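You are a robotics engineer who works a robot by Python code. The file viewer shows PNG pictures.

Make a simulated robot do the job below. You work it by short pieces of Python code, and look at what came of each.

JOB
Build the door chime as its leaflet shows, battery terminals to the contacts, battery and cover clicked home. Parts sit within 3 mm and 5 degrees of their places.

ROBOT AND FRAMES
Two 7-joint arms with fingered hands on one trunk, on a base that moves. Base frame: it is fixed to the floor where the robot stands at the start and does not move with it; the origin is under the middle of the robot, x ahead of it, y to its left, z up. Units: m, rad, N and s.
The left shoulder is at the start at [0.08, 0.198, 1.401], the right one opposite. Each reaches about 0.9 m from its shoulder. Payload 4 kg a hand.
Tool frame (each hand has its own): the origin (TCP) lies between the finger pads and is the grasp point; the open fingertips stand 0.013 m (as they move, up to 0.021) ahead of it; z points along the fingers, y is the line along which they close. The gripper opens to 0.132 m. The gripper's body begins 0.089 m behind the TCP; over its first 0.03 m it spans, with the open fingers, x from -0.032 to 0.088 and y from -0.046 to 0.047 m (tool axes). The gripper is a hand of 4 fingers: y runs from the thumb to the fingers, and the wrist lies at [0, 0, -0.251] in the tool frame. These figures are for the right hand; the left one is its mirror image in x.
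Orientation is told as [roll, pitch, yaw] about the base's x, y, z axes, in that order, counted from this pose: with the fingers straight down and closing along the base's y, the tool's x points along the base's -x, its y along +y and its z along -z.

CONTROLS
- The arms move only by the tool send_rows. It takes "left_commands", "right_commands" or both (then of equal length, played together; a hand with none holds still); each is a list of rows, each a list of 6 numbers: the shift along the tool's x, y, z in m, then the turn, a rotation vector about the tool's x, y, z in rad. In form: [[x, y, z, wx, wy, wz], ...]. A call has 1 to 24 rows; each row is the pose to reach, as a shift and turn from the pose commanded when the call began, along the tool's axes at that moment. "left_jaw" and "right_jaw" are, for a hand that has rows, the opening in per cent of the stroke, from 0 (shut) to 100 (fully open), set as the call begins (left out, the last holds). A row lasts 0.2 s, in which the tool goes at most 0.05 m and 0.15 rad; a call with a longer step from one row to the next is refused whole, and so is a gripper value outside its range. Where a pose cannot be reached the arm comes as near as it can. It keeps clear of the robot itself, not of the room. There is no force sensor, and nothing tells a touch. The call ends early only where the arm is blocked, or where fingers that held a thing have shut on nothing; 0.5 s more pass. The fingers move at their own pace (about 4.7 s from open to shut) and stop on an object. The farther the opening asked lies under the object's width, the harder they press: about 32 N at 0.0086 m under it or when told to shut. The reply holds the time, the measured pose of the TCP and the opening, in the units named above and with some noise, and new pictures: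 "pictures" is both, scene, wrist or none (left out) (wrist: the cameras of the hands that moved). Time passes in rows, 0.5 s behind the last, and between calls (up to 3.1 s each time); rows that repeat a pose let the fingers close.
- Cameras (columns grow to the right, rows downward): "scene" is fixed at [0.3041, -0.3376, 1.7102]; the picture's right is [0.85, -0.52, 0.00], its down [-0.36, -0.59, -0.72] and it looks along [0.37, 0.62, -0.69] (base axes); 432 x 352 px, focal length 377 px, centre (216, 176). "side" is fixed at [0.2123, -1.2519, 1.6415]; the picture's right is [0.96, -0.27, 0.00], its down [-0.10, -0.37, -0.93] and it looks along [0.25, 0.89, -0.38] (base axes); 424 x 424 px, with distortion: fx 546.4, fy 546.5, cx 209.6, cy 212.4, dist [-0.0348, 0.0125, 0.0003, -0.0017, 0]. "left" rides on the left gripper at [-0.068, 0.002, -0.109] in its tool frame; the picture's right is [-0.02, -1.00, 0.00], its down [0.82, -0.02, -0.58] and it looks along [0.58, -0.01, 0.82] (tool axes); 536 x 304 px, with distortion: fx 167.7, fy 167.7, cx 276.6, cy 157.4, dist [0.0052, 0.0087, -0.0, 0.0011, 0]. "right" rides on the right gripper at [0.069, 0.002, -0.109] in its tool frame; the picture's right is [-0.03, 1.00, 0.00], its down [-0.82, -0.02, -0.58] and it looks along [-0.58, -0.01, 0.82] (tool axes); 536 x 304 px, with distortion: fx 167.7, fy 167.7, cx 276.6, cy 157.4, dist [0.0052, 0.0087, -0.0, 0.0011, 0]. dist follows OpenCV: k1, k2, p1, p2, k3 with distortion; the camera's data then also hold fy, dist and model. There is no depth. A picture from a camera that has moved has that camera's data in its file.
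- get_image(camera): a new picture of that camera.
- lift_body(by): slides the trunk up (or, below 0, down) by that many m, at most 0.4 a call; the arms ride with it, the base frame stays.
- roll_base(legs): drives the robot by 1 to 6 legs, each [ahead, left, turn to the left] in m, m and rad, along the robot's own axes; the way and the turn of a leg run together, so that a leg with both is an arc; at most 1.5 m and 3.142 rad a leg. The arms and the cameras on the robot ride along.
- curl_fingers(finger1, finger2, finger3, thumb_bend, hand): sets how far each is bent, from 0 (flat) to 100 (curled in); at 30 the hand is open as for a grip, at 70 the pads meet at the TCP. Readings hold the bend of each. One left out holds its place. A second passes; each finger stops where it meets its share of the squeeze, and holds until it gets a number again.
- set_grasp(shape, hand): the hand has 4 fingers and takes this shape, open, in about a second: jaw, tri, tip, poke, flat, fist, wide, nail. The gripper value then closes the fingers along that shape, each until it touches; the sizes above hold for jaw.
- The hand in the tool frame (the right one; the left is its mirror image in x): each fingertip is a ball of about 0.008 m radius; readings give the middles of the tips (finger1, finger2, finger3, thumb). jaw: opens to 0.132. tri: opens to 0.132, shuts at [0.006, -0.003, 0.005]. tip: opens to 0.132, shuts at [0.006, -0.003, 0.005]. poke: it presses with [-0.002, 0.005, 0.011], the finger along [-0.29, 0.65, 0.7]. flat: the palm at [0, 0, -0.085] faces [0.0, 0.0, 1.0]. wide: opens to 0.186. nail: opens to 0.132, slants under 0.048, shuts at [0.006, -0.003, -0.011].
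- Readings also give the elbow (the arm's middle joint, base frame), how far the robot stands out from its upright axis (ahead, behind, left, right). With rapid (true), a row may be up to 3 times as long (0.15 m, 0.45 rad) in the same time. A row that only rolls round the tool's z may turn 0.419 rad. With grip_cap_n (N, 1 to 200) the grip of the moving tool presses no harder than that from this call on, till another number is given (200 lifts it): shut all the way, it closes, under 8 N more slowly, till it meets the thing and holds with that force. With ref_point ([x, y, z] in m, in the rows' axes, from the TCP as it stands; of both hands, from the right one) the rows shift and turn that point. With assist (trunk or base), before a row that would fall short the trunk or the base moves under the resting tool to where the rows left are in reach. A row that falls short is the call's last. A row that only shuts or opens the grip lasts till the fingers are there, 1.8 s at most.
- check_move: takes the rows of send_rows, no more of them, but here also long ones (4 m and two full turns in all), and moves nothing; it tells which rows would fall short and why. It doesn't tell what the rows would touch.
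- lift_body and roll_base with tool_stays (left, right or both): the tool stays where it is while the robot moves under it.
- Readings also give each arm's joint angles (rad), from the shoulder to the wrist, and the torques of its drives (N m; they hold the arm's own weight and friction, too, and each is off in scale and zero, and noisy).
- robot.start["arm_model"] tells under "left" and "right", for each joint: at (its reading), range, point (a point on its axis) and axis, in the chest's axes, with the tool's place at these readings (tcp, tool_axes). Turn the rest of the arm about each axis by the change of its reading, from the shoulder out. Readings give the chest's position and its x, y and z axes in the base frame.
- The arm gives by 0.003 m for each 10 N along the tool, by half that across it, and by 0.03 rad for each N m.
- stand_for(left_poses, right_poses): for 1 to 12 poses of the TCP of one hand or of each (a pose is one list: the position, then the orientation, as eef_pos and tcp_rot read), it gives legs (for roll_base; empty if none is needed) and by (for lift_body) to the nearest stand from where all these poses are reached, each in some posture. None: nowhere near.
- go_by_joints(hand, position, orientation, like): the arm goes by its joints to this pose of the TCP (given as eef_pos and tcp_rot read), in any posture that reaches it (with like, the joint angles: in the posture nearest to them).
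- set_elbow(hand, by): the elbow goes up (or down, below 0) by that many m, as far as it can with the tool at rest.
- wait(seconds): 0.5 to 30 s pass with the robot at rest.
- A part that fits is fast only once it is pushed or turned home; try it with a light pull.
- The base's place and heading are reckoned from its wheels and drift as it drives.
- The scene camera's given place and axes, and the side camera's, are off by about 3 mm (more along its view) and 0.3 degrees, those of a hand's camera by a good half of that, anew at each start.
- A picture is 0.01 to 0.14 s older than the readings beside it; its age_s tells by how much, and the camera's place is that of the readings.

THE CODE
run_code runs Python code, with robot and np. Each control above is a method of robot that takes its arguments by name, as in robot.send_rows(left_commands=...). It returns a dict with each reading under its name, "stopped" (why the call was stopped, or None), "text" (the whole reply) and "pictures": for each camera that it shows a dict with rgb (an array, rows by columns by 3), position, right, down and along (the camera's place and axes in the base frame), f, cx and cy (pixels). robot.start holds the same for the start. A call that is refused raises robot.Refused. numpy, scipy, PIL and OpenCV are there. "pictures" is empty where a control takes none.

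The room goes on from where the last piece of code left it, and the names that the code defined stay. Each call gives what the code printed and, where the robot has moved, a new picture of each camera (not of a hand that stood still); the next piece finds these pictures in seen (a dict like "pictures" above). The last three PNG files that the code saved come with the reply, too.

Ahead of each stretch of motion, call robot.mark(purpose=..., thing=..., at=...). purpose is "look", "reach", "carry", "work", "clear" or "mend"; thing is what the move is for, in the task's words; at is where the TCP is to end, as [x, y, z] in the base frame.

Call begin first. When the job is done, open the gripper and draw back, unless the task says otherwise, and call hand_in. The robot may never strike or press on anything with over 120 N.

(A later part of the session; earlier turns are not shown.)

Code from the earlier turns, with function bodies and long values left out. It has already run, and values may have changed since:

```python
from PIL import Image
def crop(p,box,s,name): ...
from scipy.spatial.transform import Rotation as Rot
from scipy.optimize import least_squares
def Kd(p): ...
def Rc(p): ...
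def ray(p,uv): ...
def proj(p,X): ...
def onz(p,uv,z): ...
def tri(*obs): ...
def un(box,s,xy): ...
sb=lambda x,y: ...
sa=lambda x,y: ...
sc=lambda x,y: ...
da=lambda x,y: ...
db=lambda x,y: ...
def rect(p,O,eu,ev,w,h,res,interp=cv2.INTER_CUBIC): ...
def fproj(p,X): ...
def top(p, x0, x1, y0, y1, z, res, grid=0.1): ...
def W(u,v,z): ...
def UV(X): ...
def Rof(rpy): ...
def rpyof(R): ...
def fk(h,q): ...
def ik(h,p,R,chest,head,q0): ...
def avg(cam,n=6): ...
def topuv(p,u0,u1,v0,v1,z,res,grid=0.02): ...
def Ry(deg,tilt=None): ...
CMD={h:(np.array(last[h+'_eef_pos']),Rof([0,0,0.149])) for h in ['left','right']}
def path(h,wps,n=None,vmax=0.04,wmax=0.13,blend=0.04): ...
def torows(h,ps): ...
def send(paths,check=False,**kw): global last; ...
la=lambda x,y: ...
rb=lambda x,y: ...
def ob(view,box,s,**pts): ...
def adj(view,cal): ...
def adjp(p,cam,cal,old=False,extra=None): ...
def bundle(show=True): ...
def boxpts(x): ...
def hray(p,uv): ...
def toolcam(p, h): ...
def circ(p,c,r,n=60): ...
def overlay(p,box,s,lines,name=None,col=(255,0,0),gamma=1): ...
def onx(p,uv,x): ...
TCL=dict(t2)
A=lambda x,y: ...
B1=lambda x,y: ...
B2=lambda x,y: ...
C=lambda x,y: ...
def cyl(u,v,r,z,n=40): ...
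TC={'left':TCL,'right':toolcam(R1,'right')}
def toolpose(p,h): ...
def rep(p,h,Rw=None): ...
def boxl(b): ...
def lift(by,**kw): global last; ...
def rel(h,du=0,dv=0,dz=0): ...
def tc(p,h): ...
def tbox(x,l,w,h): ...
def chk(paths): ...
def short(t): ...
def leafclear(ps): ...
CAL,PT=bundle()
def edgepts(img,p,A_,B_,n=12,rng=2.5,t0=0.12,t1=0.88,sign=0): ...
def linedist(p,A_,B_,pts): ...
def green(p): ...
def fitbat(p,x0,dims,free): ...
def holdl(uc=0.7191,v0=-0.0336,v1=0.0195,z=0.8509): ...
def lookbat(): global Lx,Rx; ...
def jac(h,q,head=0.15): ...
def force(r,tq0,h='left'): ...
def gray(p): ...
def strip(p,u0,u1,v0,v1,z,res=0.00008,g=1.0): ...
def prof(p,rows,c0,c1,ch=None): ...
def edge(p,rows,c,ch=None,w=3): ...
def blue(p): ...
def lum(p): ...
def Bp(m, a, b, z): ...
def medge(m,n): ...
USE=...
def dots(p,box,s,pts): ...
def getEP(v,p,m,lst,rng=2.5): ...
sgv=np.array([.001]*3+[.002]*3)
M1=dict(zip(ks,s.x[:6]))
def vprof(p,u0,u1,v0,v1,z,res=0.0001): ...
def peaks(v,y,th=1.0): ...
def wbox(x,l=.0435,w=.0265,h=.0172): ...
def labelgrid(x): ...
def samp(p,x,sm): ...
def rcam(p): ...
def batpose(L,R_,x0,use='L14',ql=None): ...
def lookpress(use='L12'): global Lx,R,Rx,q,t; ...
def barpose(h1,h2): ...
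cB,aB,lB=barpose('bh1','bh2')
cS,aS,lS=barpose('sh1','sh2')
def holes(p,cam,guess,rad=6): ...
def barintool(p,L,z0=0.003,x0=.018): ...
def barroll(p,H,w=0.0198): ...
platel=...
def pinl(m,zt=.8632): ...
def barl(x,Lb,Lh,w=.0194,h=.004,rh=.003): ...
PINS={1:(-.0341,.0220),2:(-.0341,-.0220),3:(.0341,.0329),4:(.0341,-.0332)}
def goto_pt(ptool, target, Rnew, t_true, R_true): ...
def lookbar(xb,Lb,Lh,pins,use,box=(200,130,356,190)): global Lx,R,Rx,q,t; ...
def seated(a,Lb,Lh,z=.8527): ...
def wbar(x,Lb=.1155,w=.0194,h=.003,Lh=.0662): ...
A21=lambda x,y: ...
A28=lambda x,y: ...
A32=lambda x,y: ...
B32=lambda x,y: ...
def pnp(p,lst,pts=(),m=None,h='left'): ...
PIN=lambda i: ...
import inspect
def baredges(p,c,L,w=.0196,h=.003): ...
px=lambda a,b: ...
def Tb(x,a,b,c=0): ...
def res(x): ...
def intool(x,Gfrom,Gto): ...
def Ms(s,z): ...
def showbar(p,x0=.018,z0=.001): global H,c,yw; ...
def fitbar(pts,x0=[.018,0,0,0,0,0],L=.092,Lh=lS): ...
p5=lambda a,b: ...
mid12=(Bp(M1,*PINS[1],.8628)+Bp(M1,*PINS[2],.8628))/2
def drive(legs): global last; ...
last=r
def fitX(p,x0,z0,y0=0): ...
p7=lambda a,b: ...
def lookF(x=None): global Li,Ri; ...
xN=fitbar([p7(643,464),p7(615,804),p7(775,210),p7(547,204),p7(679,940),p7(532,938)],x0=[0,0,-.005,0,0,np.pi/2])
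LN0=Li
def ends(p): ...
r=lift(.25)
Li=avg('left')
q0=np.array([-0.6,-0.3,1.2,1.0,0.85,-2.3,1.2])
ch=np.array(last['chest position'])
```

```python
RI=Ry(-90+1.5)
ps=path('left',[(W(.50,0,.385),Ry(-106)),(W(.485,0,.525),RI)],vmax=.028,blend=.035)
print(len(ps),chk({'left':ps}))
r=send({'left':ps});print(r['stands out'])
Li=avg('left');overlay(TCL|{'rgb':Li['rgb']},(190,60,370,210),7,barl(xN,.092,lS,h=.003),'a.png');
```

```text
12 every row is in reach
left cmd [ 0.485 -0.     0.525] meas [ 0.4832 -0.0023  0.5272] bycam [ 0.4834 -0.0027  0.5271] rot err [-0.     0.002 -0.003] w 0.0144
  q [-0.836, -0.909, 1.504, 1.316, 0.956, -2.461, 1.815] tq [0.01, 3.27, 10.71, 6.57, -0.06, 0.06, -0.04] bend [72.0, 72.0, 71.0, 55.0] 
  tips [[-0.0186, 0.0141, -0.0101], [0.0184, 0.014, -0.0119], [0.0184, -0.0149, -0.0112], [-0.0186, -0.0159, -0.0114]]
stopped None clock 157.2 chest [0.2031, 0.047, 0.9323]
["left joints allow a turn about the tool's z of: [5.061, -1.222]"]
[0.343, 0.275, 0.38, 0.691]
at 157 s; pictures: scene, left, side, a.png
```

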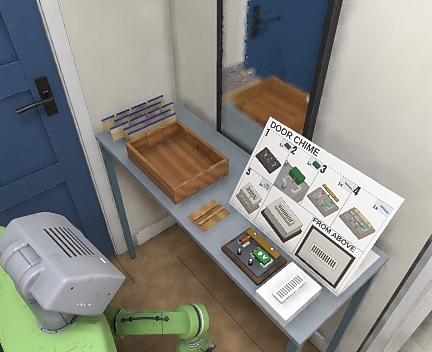

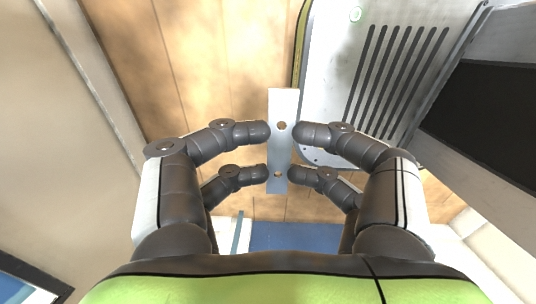

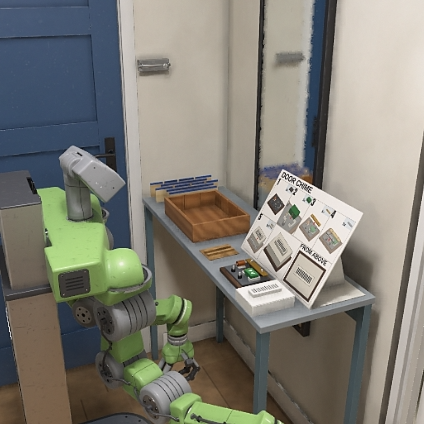

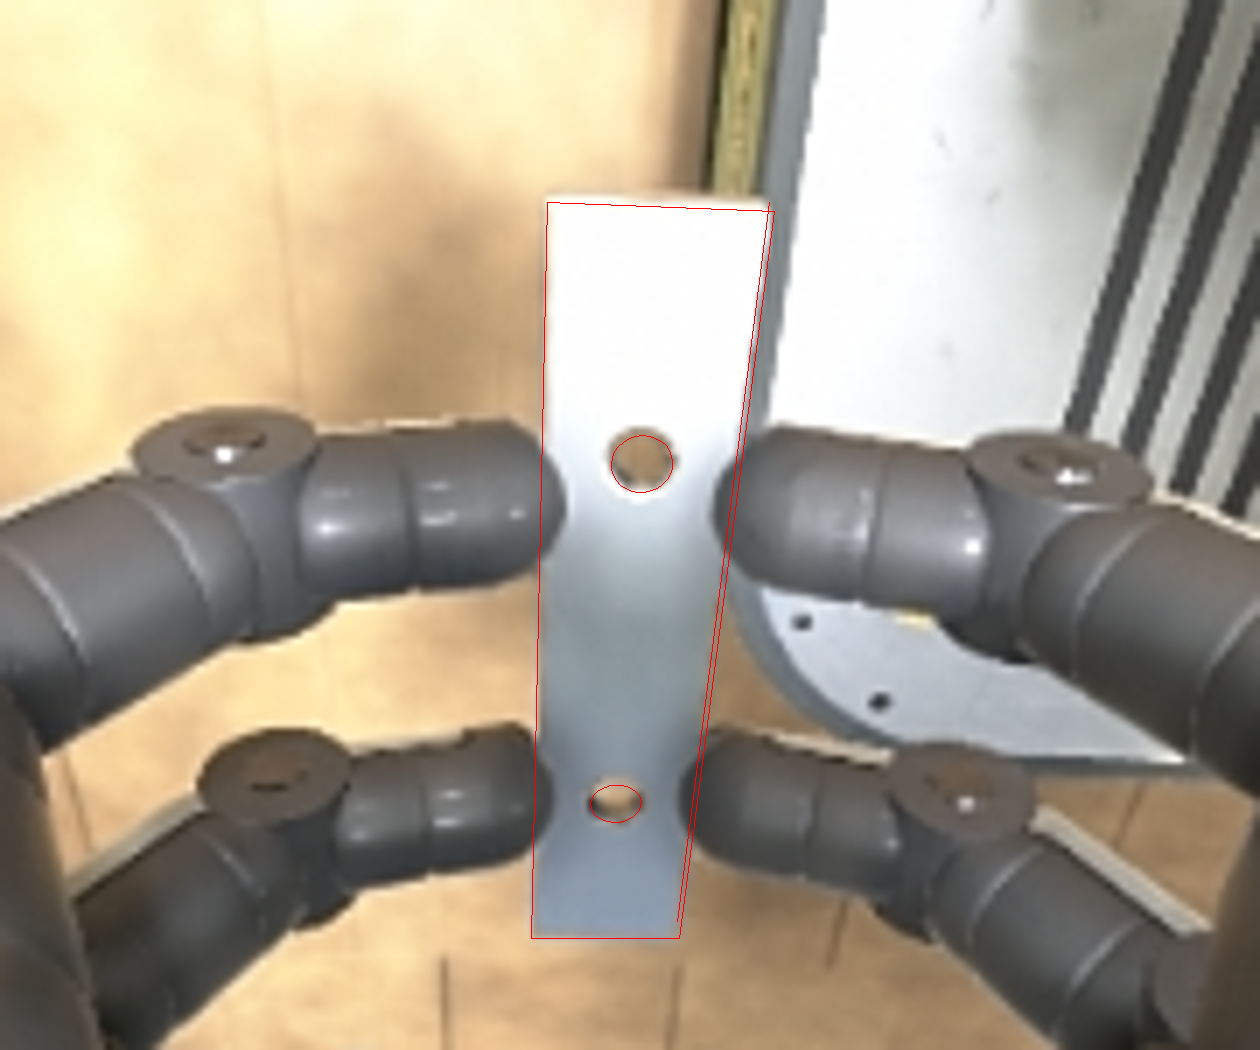

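```python
r=lift(.39)
robot.mark(purpose='carry',thing='steel bar',at=W(.6875,.02,.857).tolist())
ps=path('left',[(W(.66,.02,.91),RI),(W(.688,.0205,.89),RI)],vmax=.028,blend=.025)
print(len(ps),chk({'left':ps}))
r=send({'left':ps});TQ1=np.array(r['left_joint torques'])
Li=avg('left');overlay(TCL|{'rgb':Li['rgb']},(190,60,370,210),7,barl(xN,.092,lS,h=.003),'a.png')
overlay(adjp(Li,'left',CAL),(120,20,380,210),5,pinl(M1,.8628)+platel(M1)+seated(.0341,.116,lB),'b.png');print(USE)
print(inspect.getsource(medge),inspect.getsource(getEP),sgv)
```

```text
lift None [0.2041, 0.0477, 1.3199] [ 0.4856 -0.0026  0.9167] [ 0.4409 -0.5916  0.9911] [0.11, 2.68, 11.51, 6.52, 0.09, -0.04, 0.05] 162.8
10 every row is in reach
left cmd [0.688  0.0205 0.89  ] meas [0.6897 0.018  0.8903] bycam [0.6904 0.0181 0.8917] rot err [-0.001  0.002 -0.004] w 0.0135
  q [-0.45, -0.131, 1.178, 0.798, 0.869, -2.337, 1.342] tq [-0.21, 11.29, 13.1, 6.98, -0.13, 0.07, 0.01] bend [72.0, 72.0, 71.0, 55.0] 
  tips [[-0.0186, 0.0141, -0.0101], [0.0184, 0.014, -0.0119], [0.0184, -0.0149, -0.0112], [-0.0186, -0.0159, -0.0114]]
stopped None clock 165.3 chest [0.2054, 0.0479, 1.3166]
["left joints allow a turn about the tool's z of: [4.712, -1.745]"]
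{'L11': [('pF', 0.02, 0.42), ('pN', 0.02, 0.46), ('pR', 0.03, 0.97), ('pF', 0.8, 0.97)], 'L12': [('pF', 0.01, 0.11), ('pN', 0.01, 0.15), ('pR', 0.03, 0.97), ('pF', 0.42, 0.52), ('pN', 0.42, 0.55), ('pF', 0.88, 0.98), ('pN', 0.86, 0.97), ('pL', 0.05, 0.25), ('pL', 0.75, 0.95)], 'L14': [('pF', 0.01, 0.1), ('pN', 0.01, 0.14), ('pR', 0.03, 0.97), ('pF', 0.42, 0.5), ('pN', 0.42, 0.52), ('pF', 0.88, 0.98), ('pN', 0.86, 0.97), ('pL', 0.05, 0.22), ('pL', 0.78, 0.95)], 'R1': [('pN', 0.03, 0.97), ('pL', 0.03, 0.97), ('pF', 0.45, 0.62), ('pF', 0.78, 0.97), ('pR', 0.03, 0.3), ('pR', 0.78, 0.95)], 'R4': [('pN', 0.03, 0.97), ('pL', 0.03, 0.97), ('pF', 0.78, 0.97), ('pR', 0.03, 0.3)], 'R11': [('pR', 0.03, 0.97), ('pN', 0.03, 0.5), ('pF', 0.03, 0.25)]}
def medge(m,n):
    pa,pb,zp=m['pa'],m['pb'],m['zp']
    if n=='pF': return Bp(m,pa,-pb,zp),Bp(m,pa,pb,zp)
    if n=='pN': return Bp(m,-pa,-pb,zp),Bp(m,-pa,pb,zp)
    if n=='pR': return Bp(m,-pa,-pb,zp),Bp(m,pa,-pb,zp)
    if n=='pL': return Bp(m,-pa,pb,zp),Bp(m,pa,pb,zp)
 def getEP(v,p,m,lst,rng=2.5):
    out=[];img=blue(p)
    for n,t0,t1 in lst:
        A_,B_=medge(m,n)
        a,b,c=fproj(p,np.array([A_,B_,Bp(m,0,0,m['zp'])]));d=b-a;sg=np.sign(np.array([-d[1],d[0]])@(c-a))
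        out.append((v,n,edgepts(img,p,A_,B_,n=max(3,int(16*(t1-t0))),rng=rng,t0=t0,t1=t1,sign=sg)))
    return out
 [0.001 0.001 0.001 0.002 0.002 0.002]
at 165 s; pictures: scene, right, left, side, a.png, b.png
```

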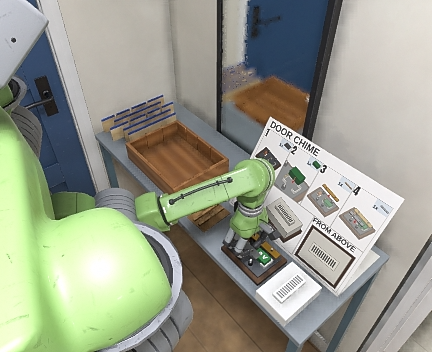

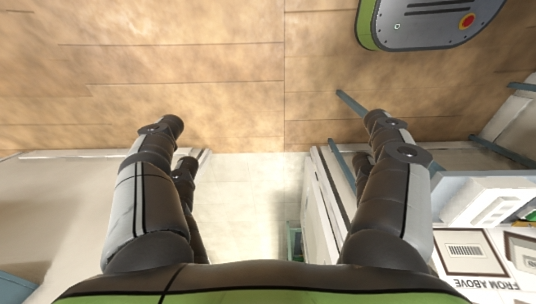

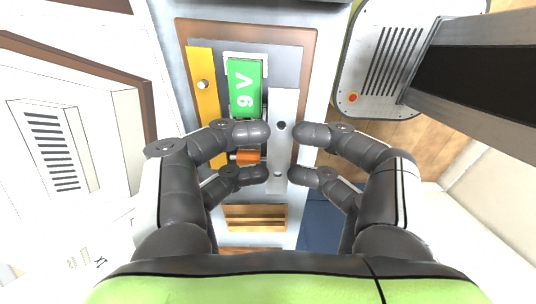

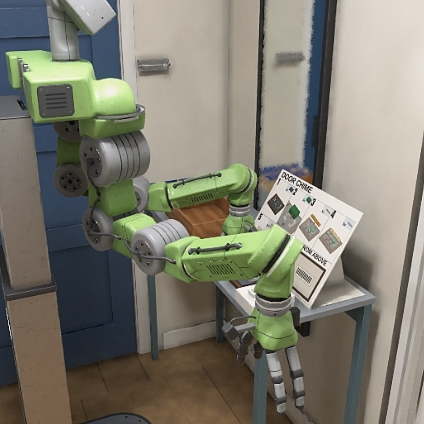

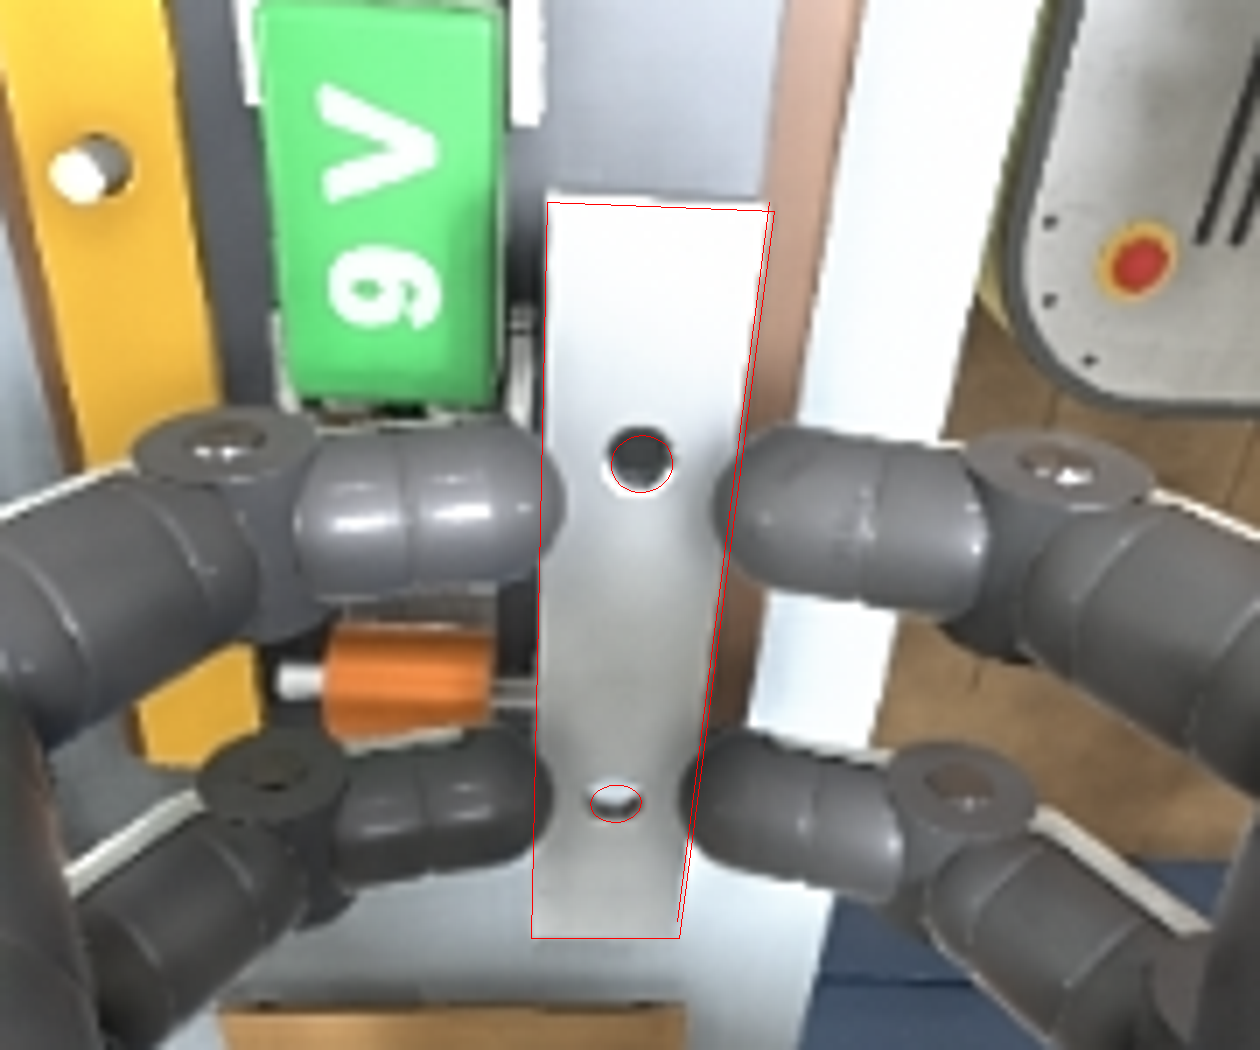

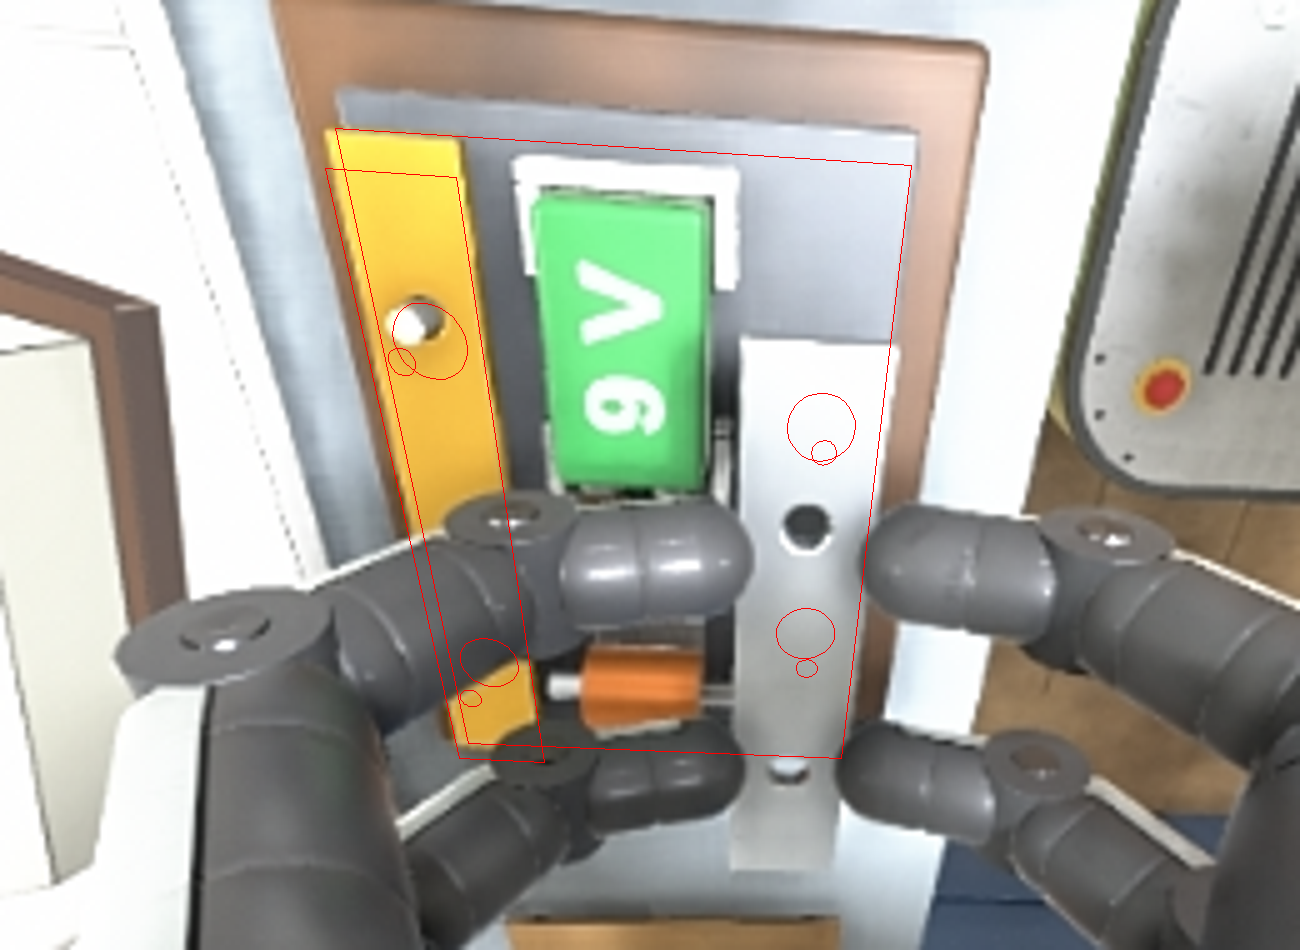

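```python
DR=W(.0005,.0055,0)
def pnp2(p,lst,pts=(),sg=np.array([.003,.003,.001,.002,.002,.006]),m=None,h='left',pr=True):
    m=M1 if m is None else m;ex=np.zeros(6);o=np.r_[DR,0,0,0]
    cam=lambda x:adjp(p,h,CAL,False,o+x*sg)
    pf=lambda x:[(fproj(cam(x),X)[0]-uv)/0.3 for X,uv in pts]
    if len(pts): ex=least_squares(lambda x:np.concatenate([x]+pf(x)),ex).x
    for it in range(3):
        EPx=getEP('x',cam(ex),m,lst,rng=3.5 if it==0 else 2)
        s=least_squares(lambda x:np.concatenate([x]+pf(x)+[linedist(cam(x),*medge(m,n),e)/0.3 for v,n,e in EPx]),ex,loss='soft_l1');ex=s.x
    q=cam(ex);R=Rc(q)@Rc(TC[h]).T;t=q['position']-R@TC[h]['position']
    print('pnp tcp',UV(t),'minus cmd',UV(t-CMD[h][0]),'rot-cmd',np.degrees(UV(Rot.from_matrix(R@CMD[h][1].T).as_rotvec())).round(2),'res',np.median(np.abs(s.fun[6:])).round(2),'ex',ex.round(1))
    return q,t,R
UN=[('pR',.03,.97),('pN',.02,.22),('pN',.76,.9)]
pb5=lambda a,b:np.array([120+a/5-.5,20+b/5-.5])
q,t,R=pnp2(Li,UN,[(Bp(M1,*PINS[4],.8628),pb5(403,326))])
def holeerr(xb,t,R):
    for i,s in ((1,-1),(2,1)): print('hole-pin',i,UV(t+R@Tb(xb,0,s*lS/2,.003)-Bp(M1,*PINS[i],.8628)))
holeerr(xN,t,R)
wl=lambda u0,u1,v0,v1,z:[[W(u0,v0,z),W(u1,v0,z),W(u1,v1,z),W(u0,v1,z),W(u0,v0,z)]]
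overlay(q,(160,20,340,200),7,pinl(M1,.8628)+platel(M1)+seated(.0341,.116,lB)+wl(.7025,.7365,-.0352,.0215,.8513),'b.png')
Cs=avg('scene',10);crop(Cs,(210,220,300,290),14,'c.png')
a=overlay(TCL|{'rgb':Li['rgb']},(255,80,310,200),10,barl(xN,.092,lS,h=.003));b=overlay(TCL|{'rgb':Li['rgb']},(255,80,310,200),10,[]);c_=overlay(TCL|{'rgb':LN0['rgb']},(255,80,310,200),10,[])
Image.fromarray(np.hstack([np.array(a),np.array(b),np.array(c_)])).save('a.png')
```

```text
pnp tcp [0.6906 0.0224 0.893 ] minus cmd [0.0026 0.0019 0.003 ] rot-cmd [-0.03  0.01  0.3 ] res 0.7 ex [ 0.2 -0.3  1.4 -0.3 -0.2  1. ]
hole-pin 1 [0.004  0.0038 0.0313]
hole-pin 2 [0.0042 0.0035 0.0322]
at 165 s; pictures: b.png, c.png, a.png
```

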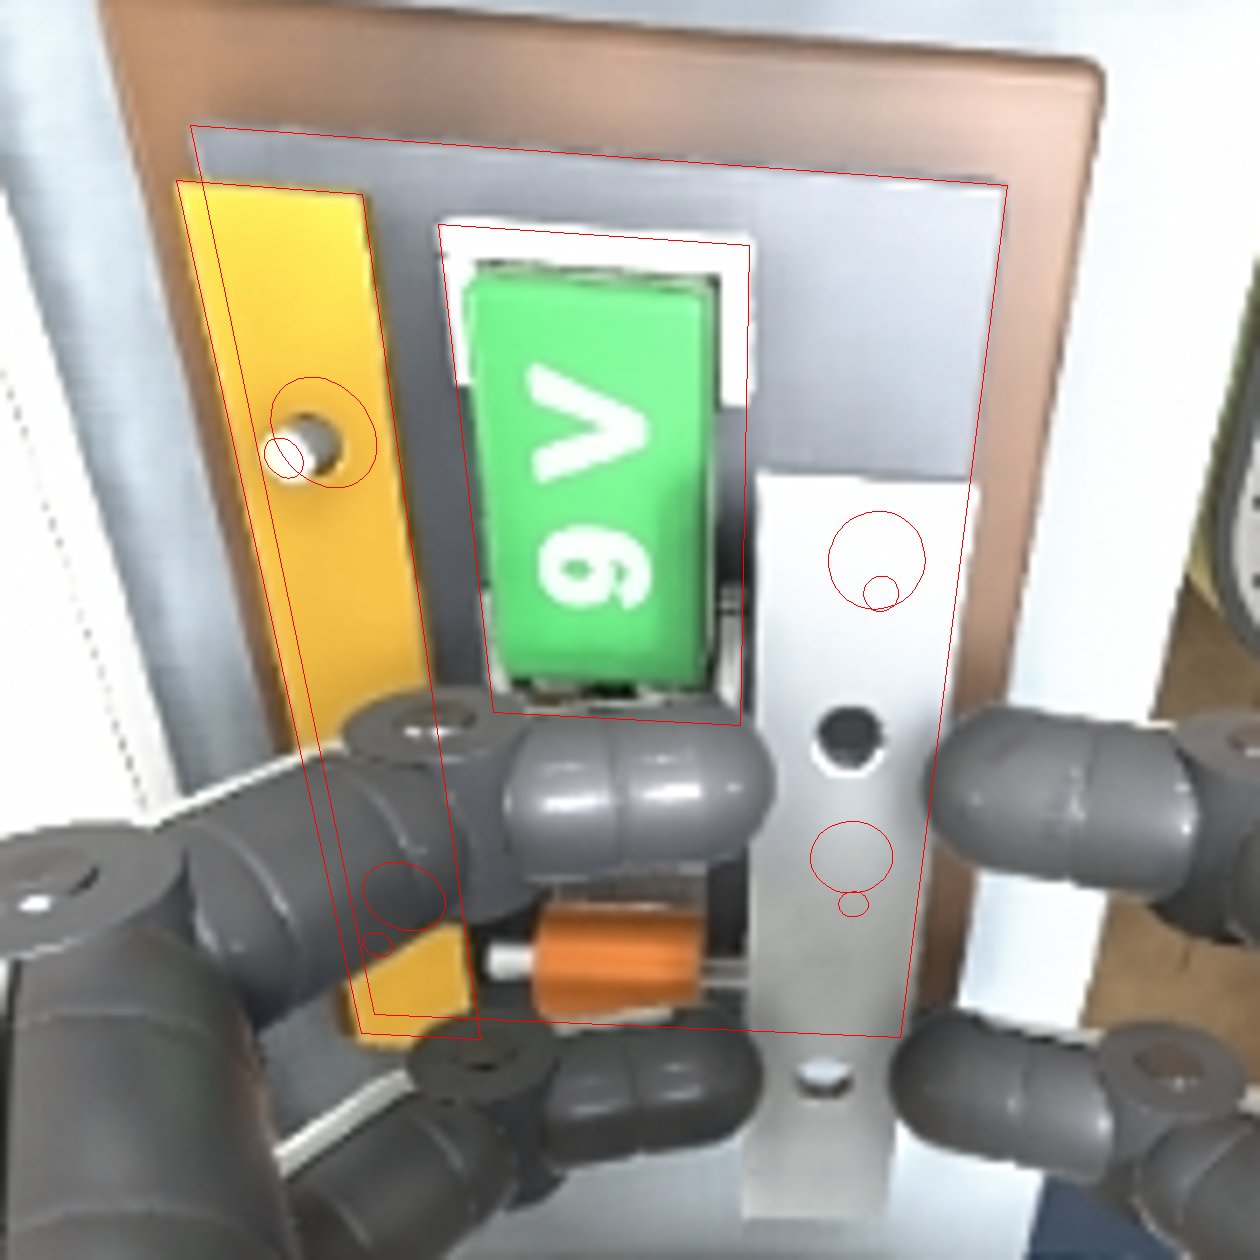

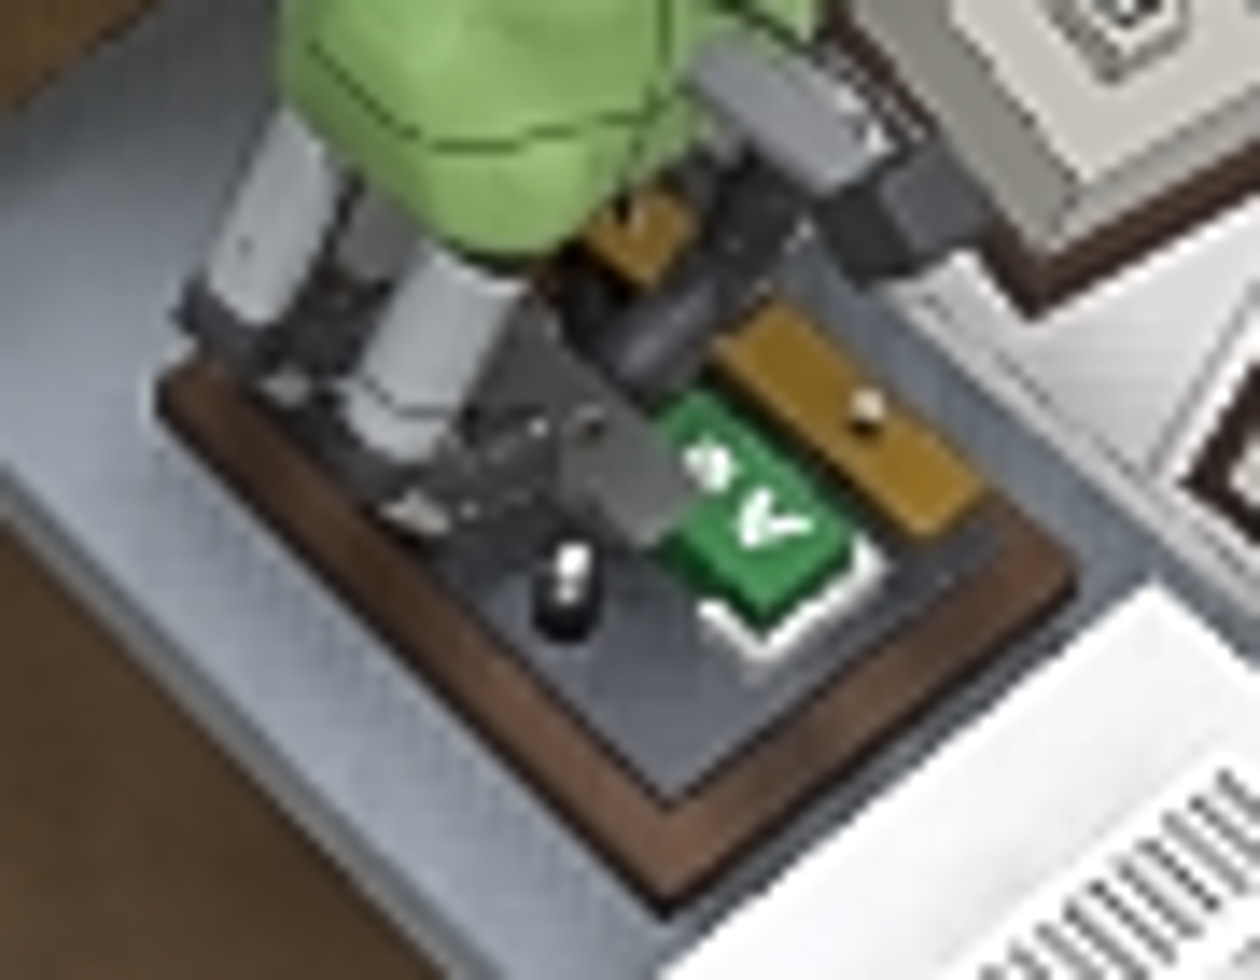

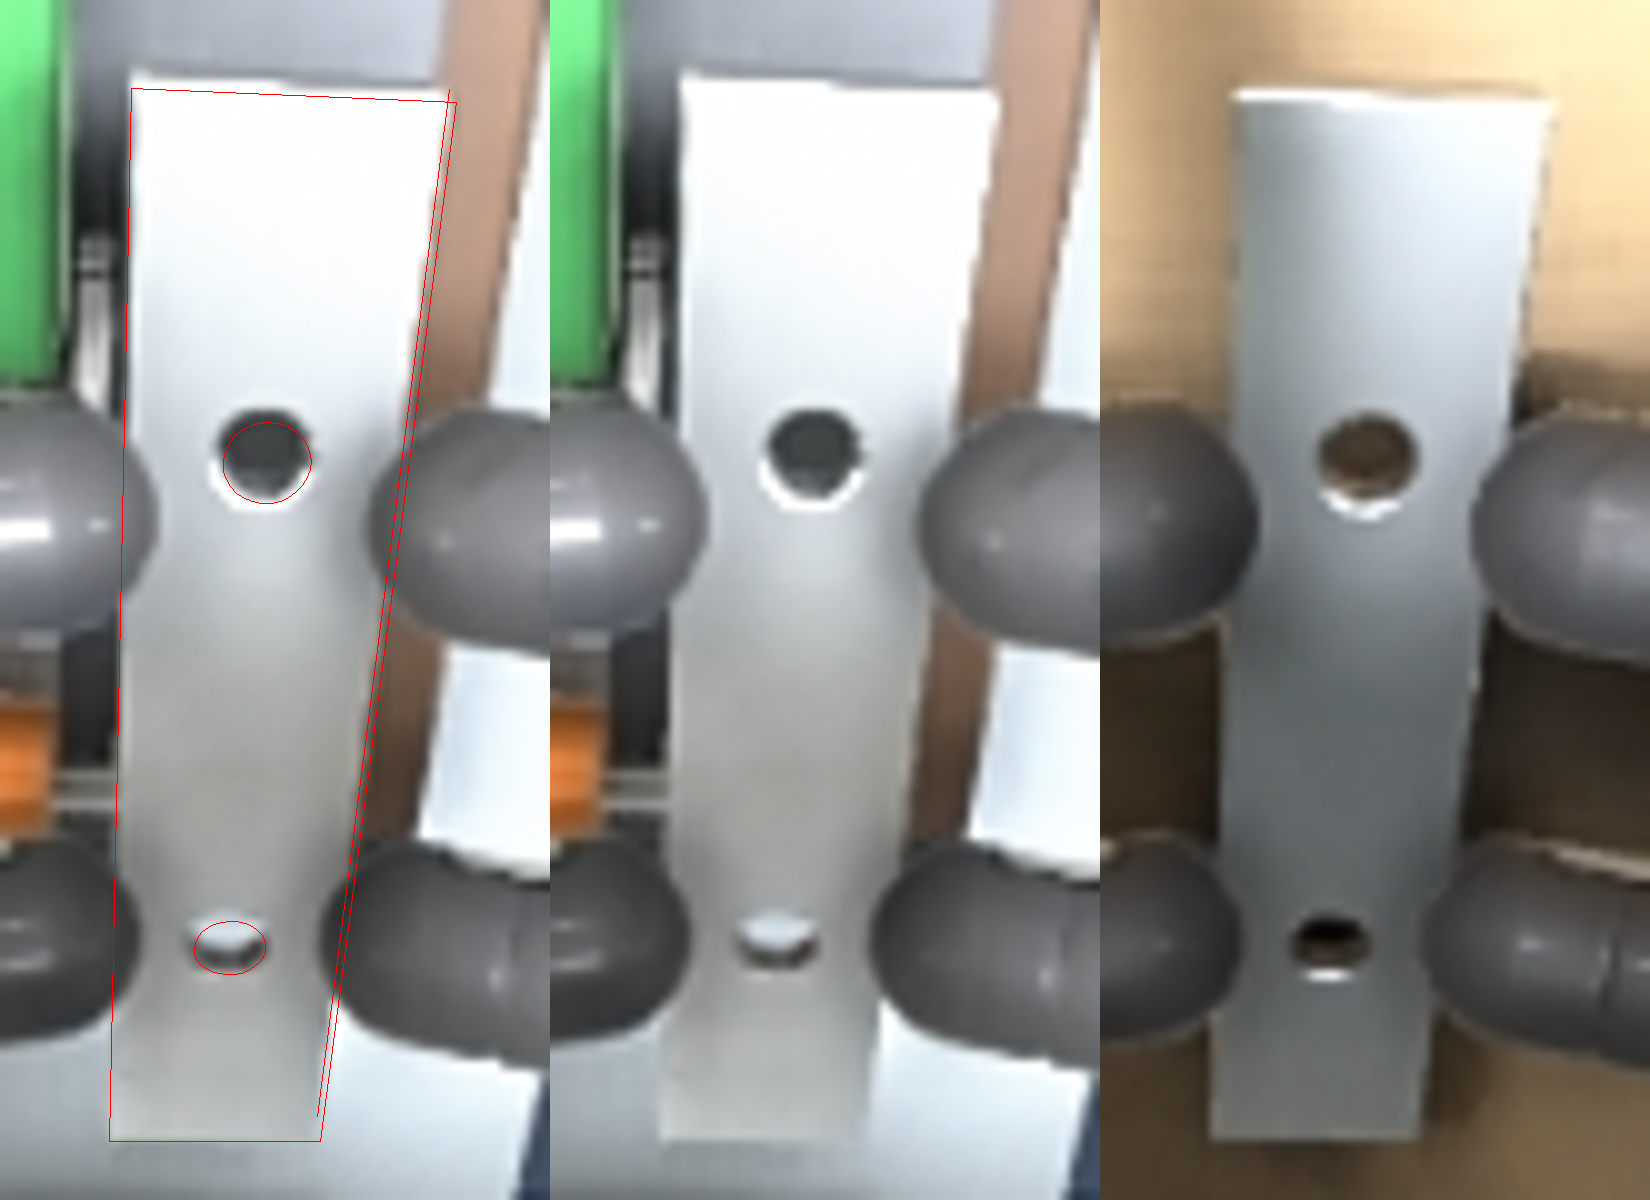

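```python
p10=lambda a,b:np.array([255+a/10-.5,80+b/10-.5])
xN=fitbar([p10(264,460),p10(229,945),p10(450,95),p10(131,84),p10(317,1140),p10(111,1140)],x0=xN)
holeerr(xN,t,R)
HN=Tb(xN,0,0,.003)
RI2=Ry(-88.7)
tgt=goto_pt(HN,mid12+[0,0,.004],RI2,t,R);print(UV(tgt))
r=send({'left':path('left',[(tgt,RI2)],n=4)})
def lookN(use=UN):
    global Li,q,t,R
    Li=avg('left');print('F',force(last,TQ1))
    q,t,R=pnp2(Li,use);holeerr(xN,t,R)
    overlay(q,(150,20,350,210),7,pinl(M1,.8628)+platel(M1)+seated(.0341,.116,lB)+wl(.7025,.7365,-.0352,.0215,.8513),'b.png')
    bw=[[t+R@x for x in l] for l in barl(xN,.092,lS,h=.003)]
    a=overlay(q,(255,80,310,200),10,bw+pinl(M1,.8628));b=overlay(q,(255,80,310,200),10,[])
    Image.fromarray(np.hstack([np.array(a),np.array(b)])).save('a.png')
    crop(avg('scene',10),(210,220,300,290),14,'c.png')
lookN([('pR',.03,.97),('pN',.02,.12)])
```

```text
[ 0.002  -0.001  -0.0037] yaw,pitch,roll [91.6 -0.4  3.3] ends [-0.0439 -0.0023 -0.0041] [ 0.048   0.0003 -0.0034] res 0.25
hole-pin 1 [0.0041 0.0039 0.0308]
hole-pin 2 [0.0044 0.0036 0.0312]
[0.6838 0.0168 0.863 ]
left cmd [0.6838 0.0168 0.863 ] meas [0.6831 0.015  0.8649] bycam [0.6817 0.0138 0.8663] rot err [-0.001  0.002  0.002] w 0.0135
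  q [-0.466, -0.143, 1.115, 0.822, 0.81, -2.251, 1.3] tq [0.08, 10.88, 13.03, 6.9, 0.0, -0.02, 0.09] bend [72.0, 72.0, 71.0, 55.0] 
  tips [[-0.0186, 0.0141, -0.0101], [0.0184, 0.014, -0.0119], [0.0184, -0.0149, -0.0112], [-0.0186, -0.0159, -0.0114]]
stopped None clock 167.2 chest [0.2054, 0.0479, 1.3166]
["left joints allow a turn about the tool's z of: [4.538, -1.745]"]
F [ 1.4  -0.44 -0.7   0.07 -0.03 -0.08]
pnp tcp [0.6835 0.018  0.8662] minus cmd [-0.0003  0.0013  0.0031] rot-cmd [-0.05 -0.13  0.78] res 0.63 ex [ 0.7 -0.2 -0.  -0.  -0.1  1.9]
hole-pin 1 [-0.0031 -0.0005  0.0039]
hole-pin 2 [-0.0027 -0.0008  0.0043]
at 167 s; pictures: scene, left, side, b.png, a.png, c.png
```

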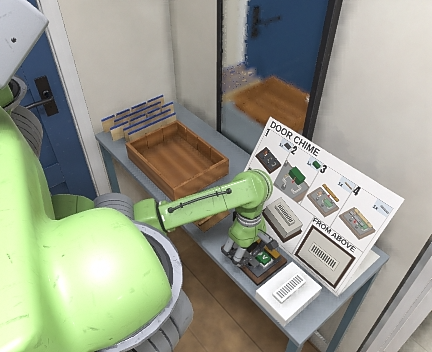

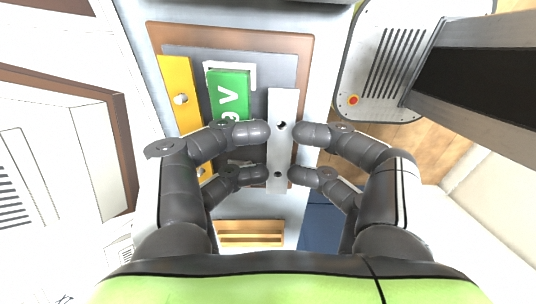

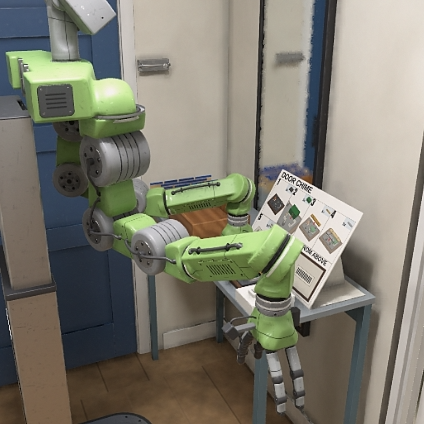

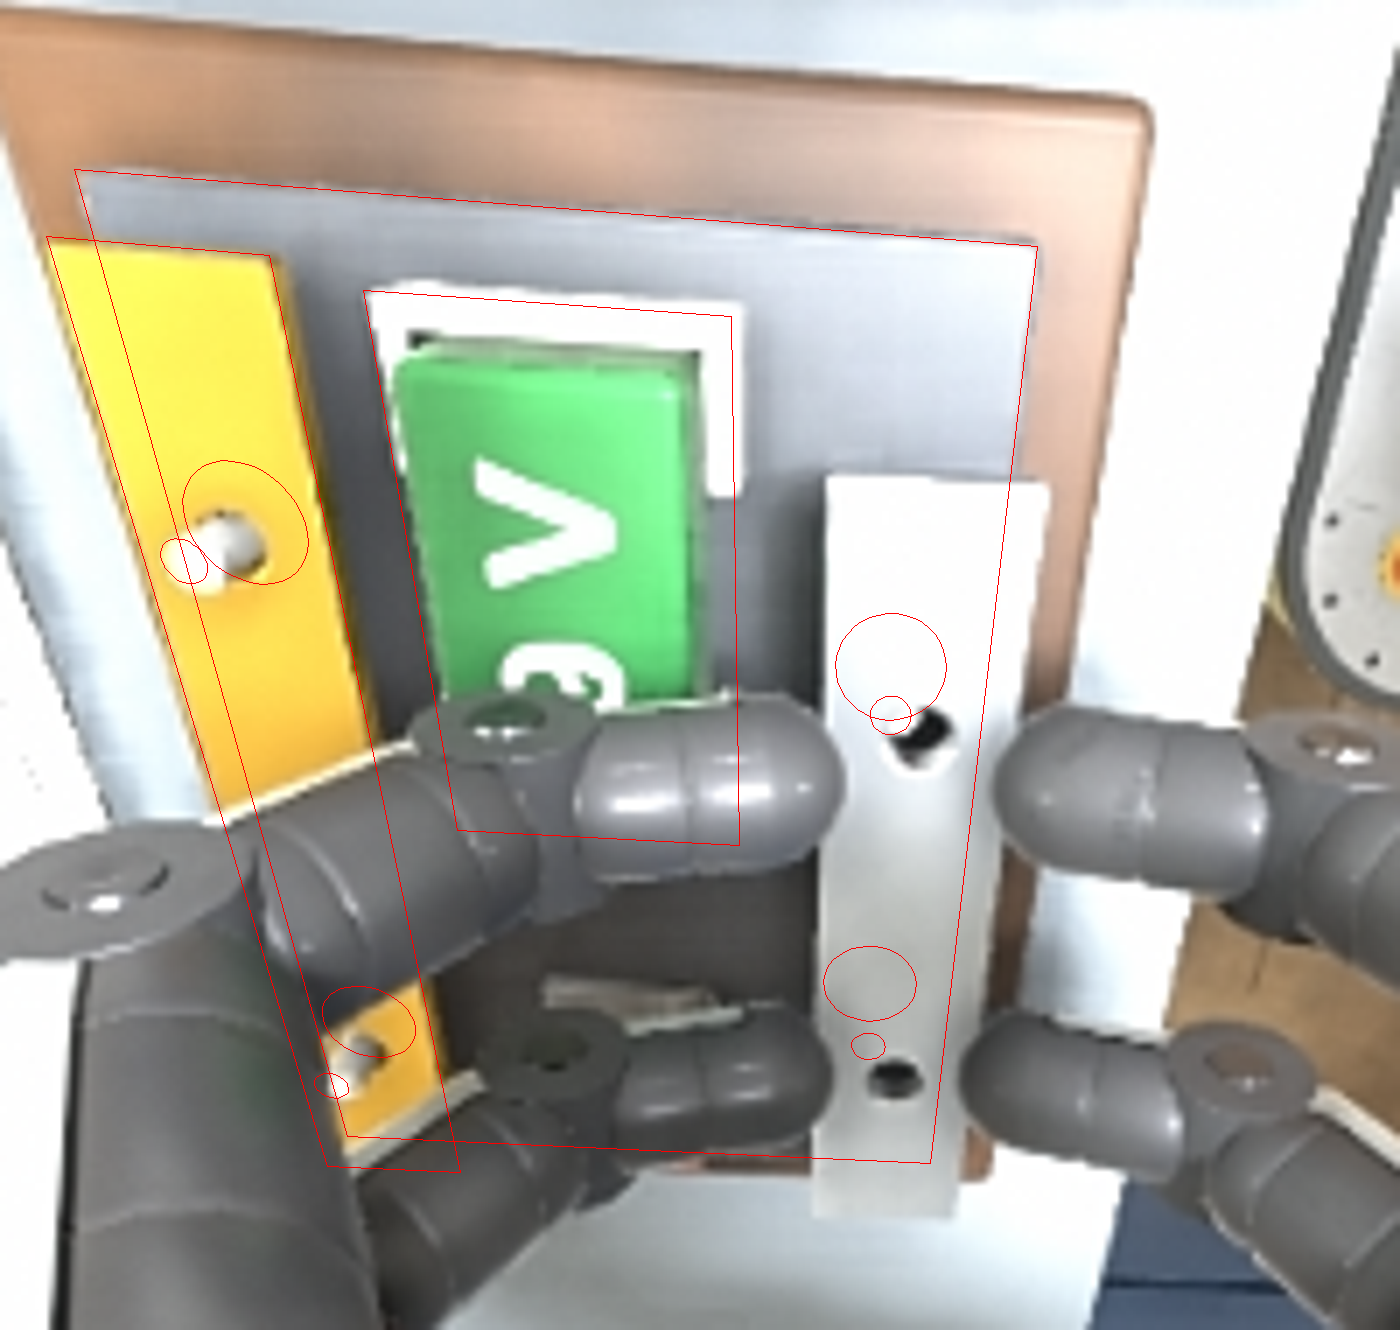

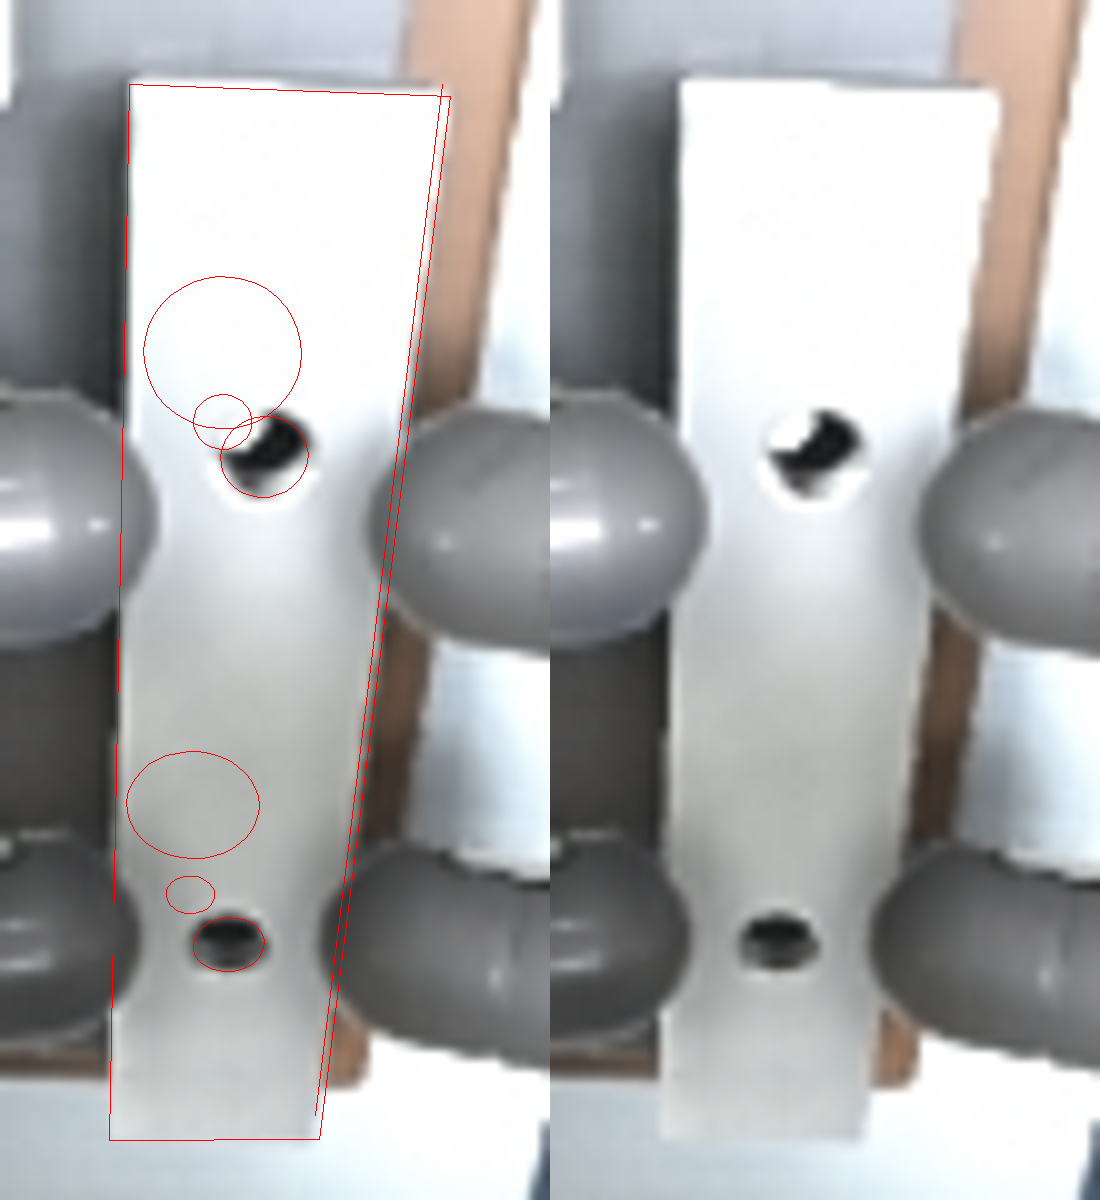

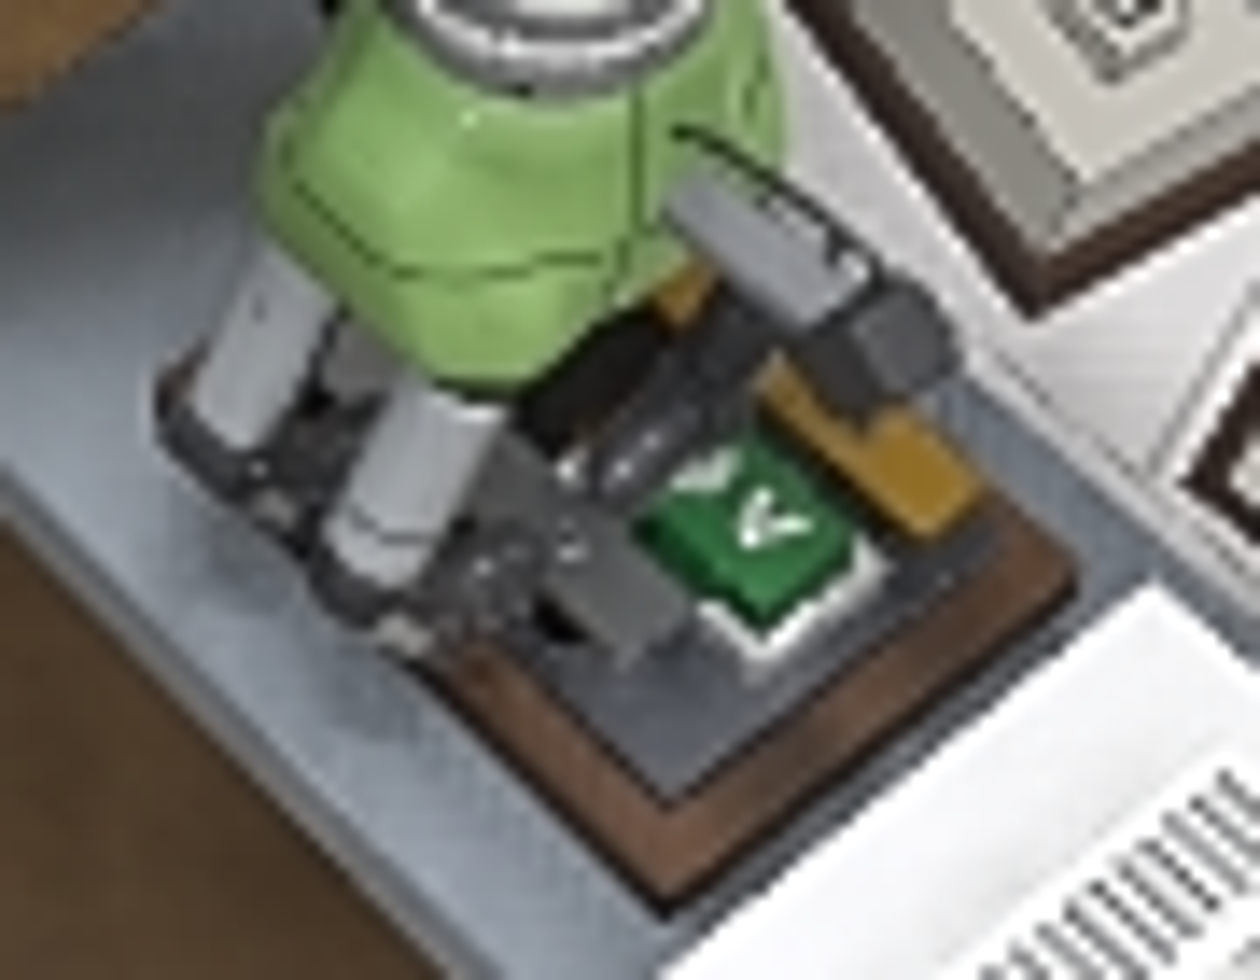

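```python
RI3=Ry(-89.0)
r=send({'left':path('left',[(rel('left',.0025,.0005,-.0015),RI3)],n=2)})
UN2=[('pR',.03,.97),('pN',.02,.12)]
lookN(UN2)
```

```text
left cmd [0.6863 0.0173 0.8615] meas [0.6843 0.0146 0.8636] bycam [0.6851 0.0138 0.8639] rot err [-0.     0.003 -0.004] w 0.0135
  q [-0.466, -0.131, 1.105, 0.815, 0.806, -2.244, 1.288] tq [-0.17, 11.3, 12.56, 6.53, -0.07, 0.06, -0.03] bend [72.0, 72.0, 71.0, 55.0] 
  tips [[-0.0186, 0.0141, -0.0101], [0.0184, 0.014, -0.0119], [0.0184, -0.0149, -0.0112], [-0.0186, -0.0159, -0.0114]]
stopped None clock 167.9 chest [0.2055, 0.0479, 1.3166]
["left joints allow a turn about the tool's z of: [4.538, -1.745]"]
F [-0.02  0.09  0.98  0.01 -0.05  0.04]
pnp tcp [0.6855 0.0176 0.8638] minus cmd [-0.0008  0.0003  0.0023] rot-cmd [0.03 0.11 0.6 ] res 0.39 ex [ 0.4 -0.4 -0.  -0.  -0.1  2.1]
hole-pin 1 [-0.0009 -0.0009  0.0016]
hole-pin 2 [-0.0008 -0.0012  0.0019]
at 168 s; pictures: scene, side, b.png, a.png, c.png
```

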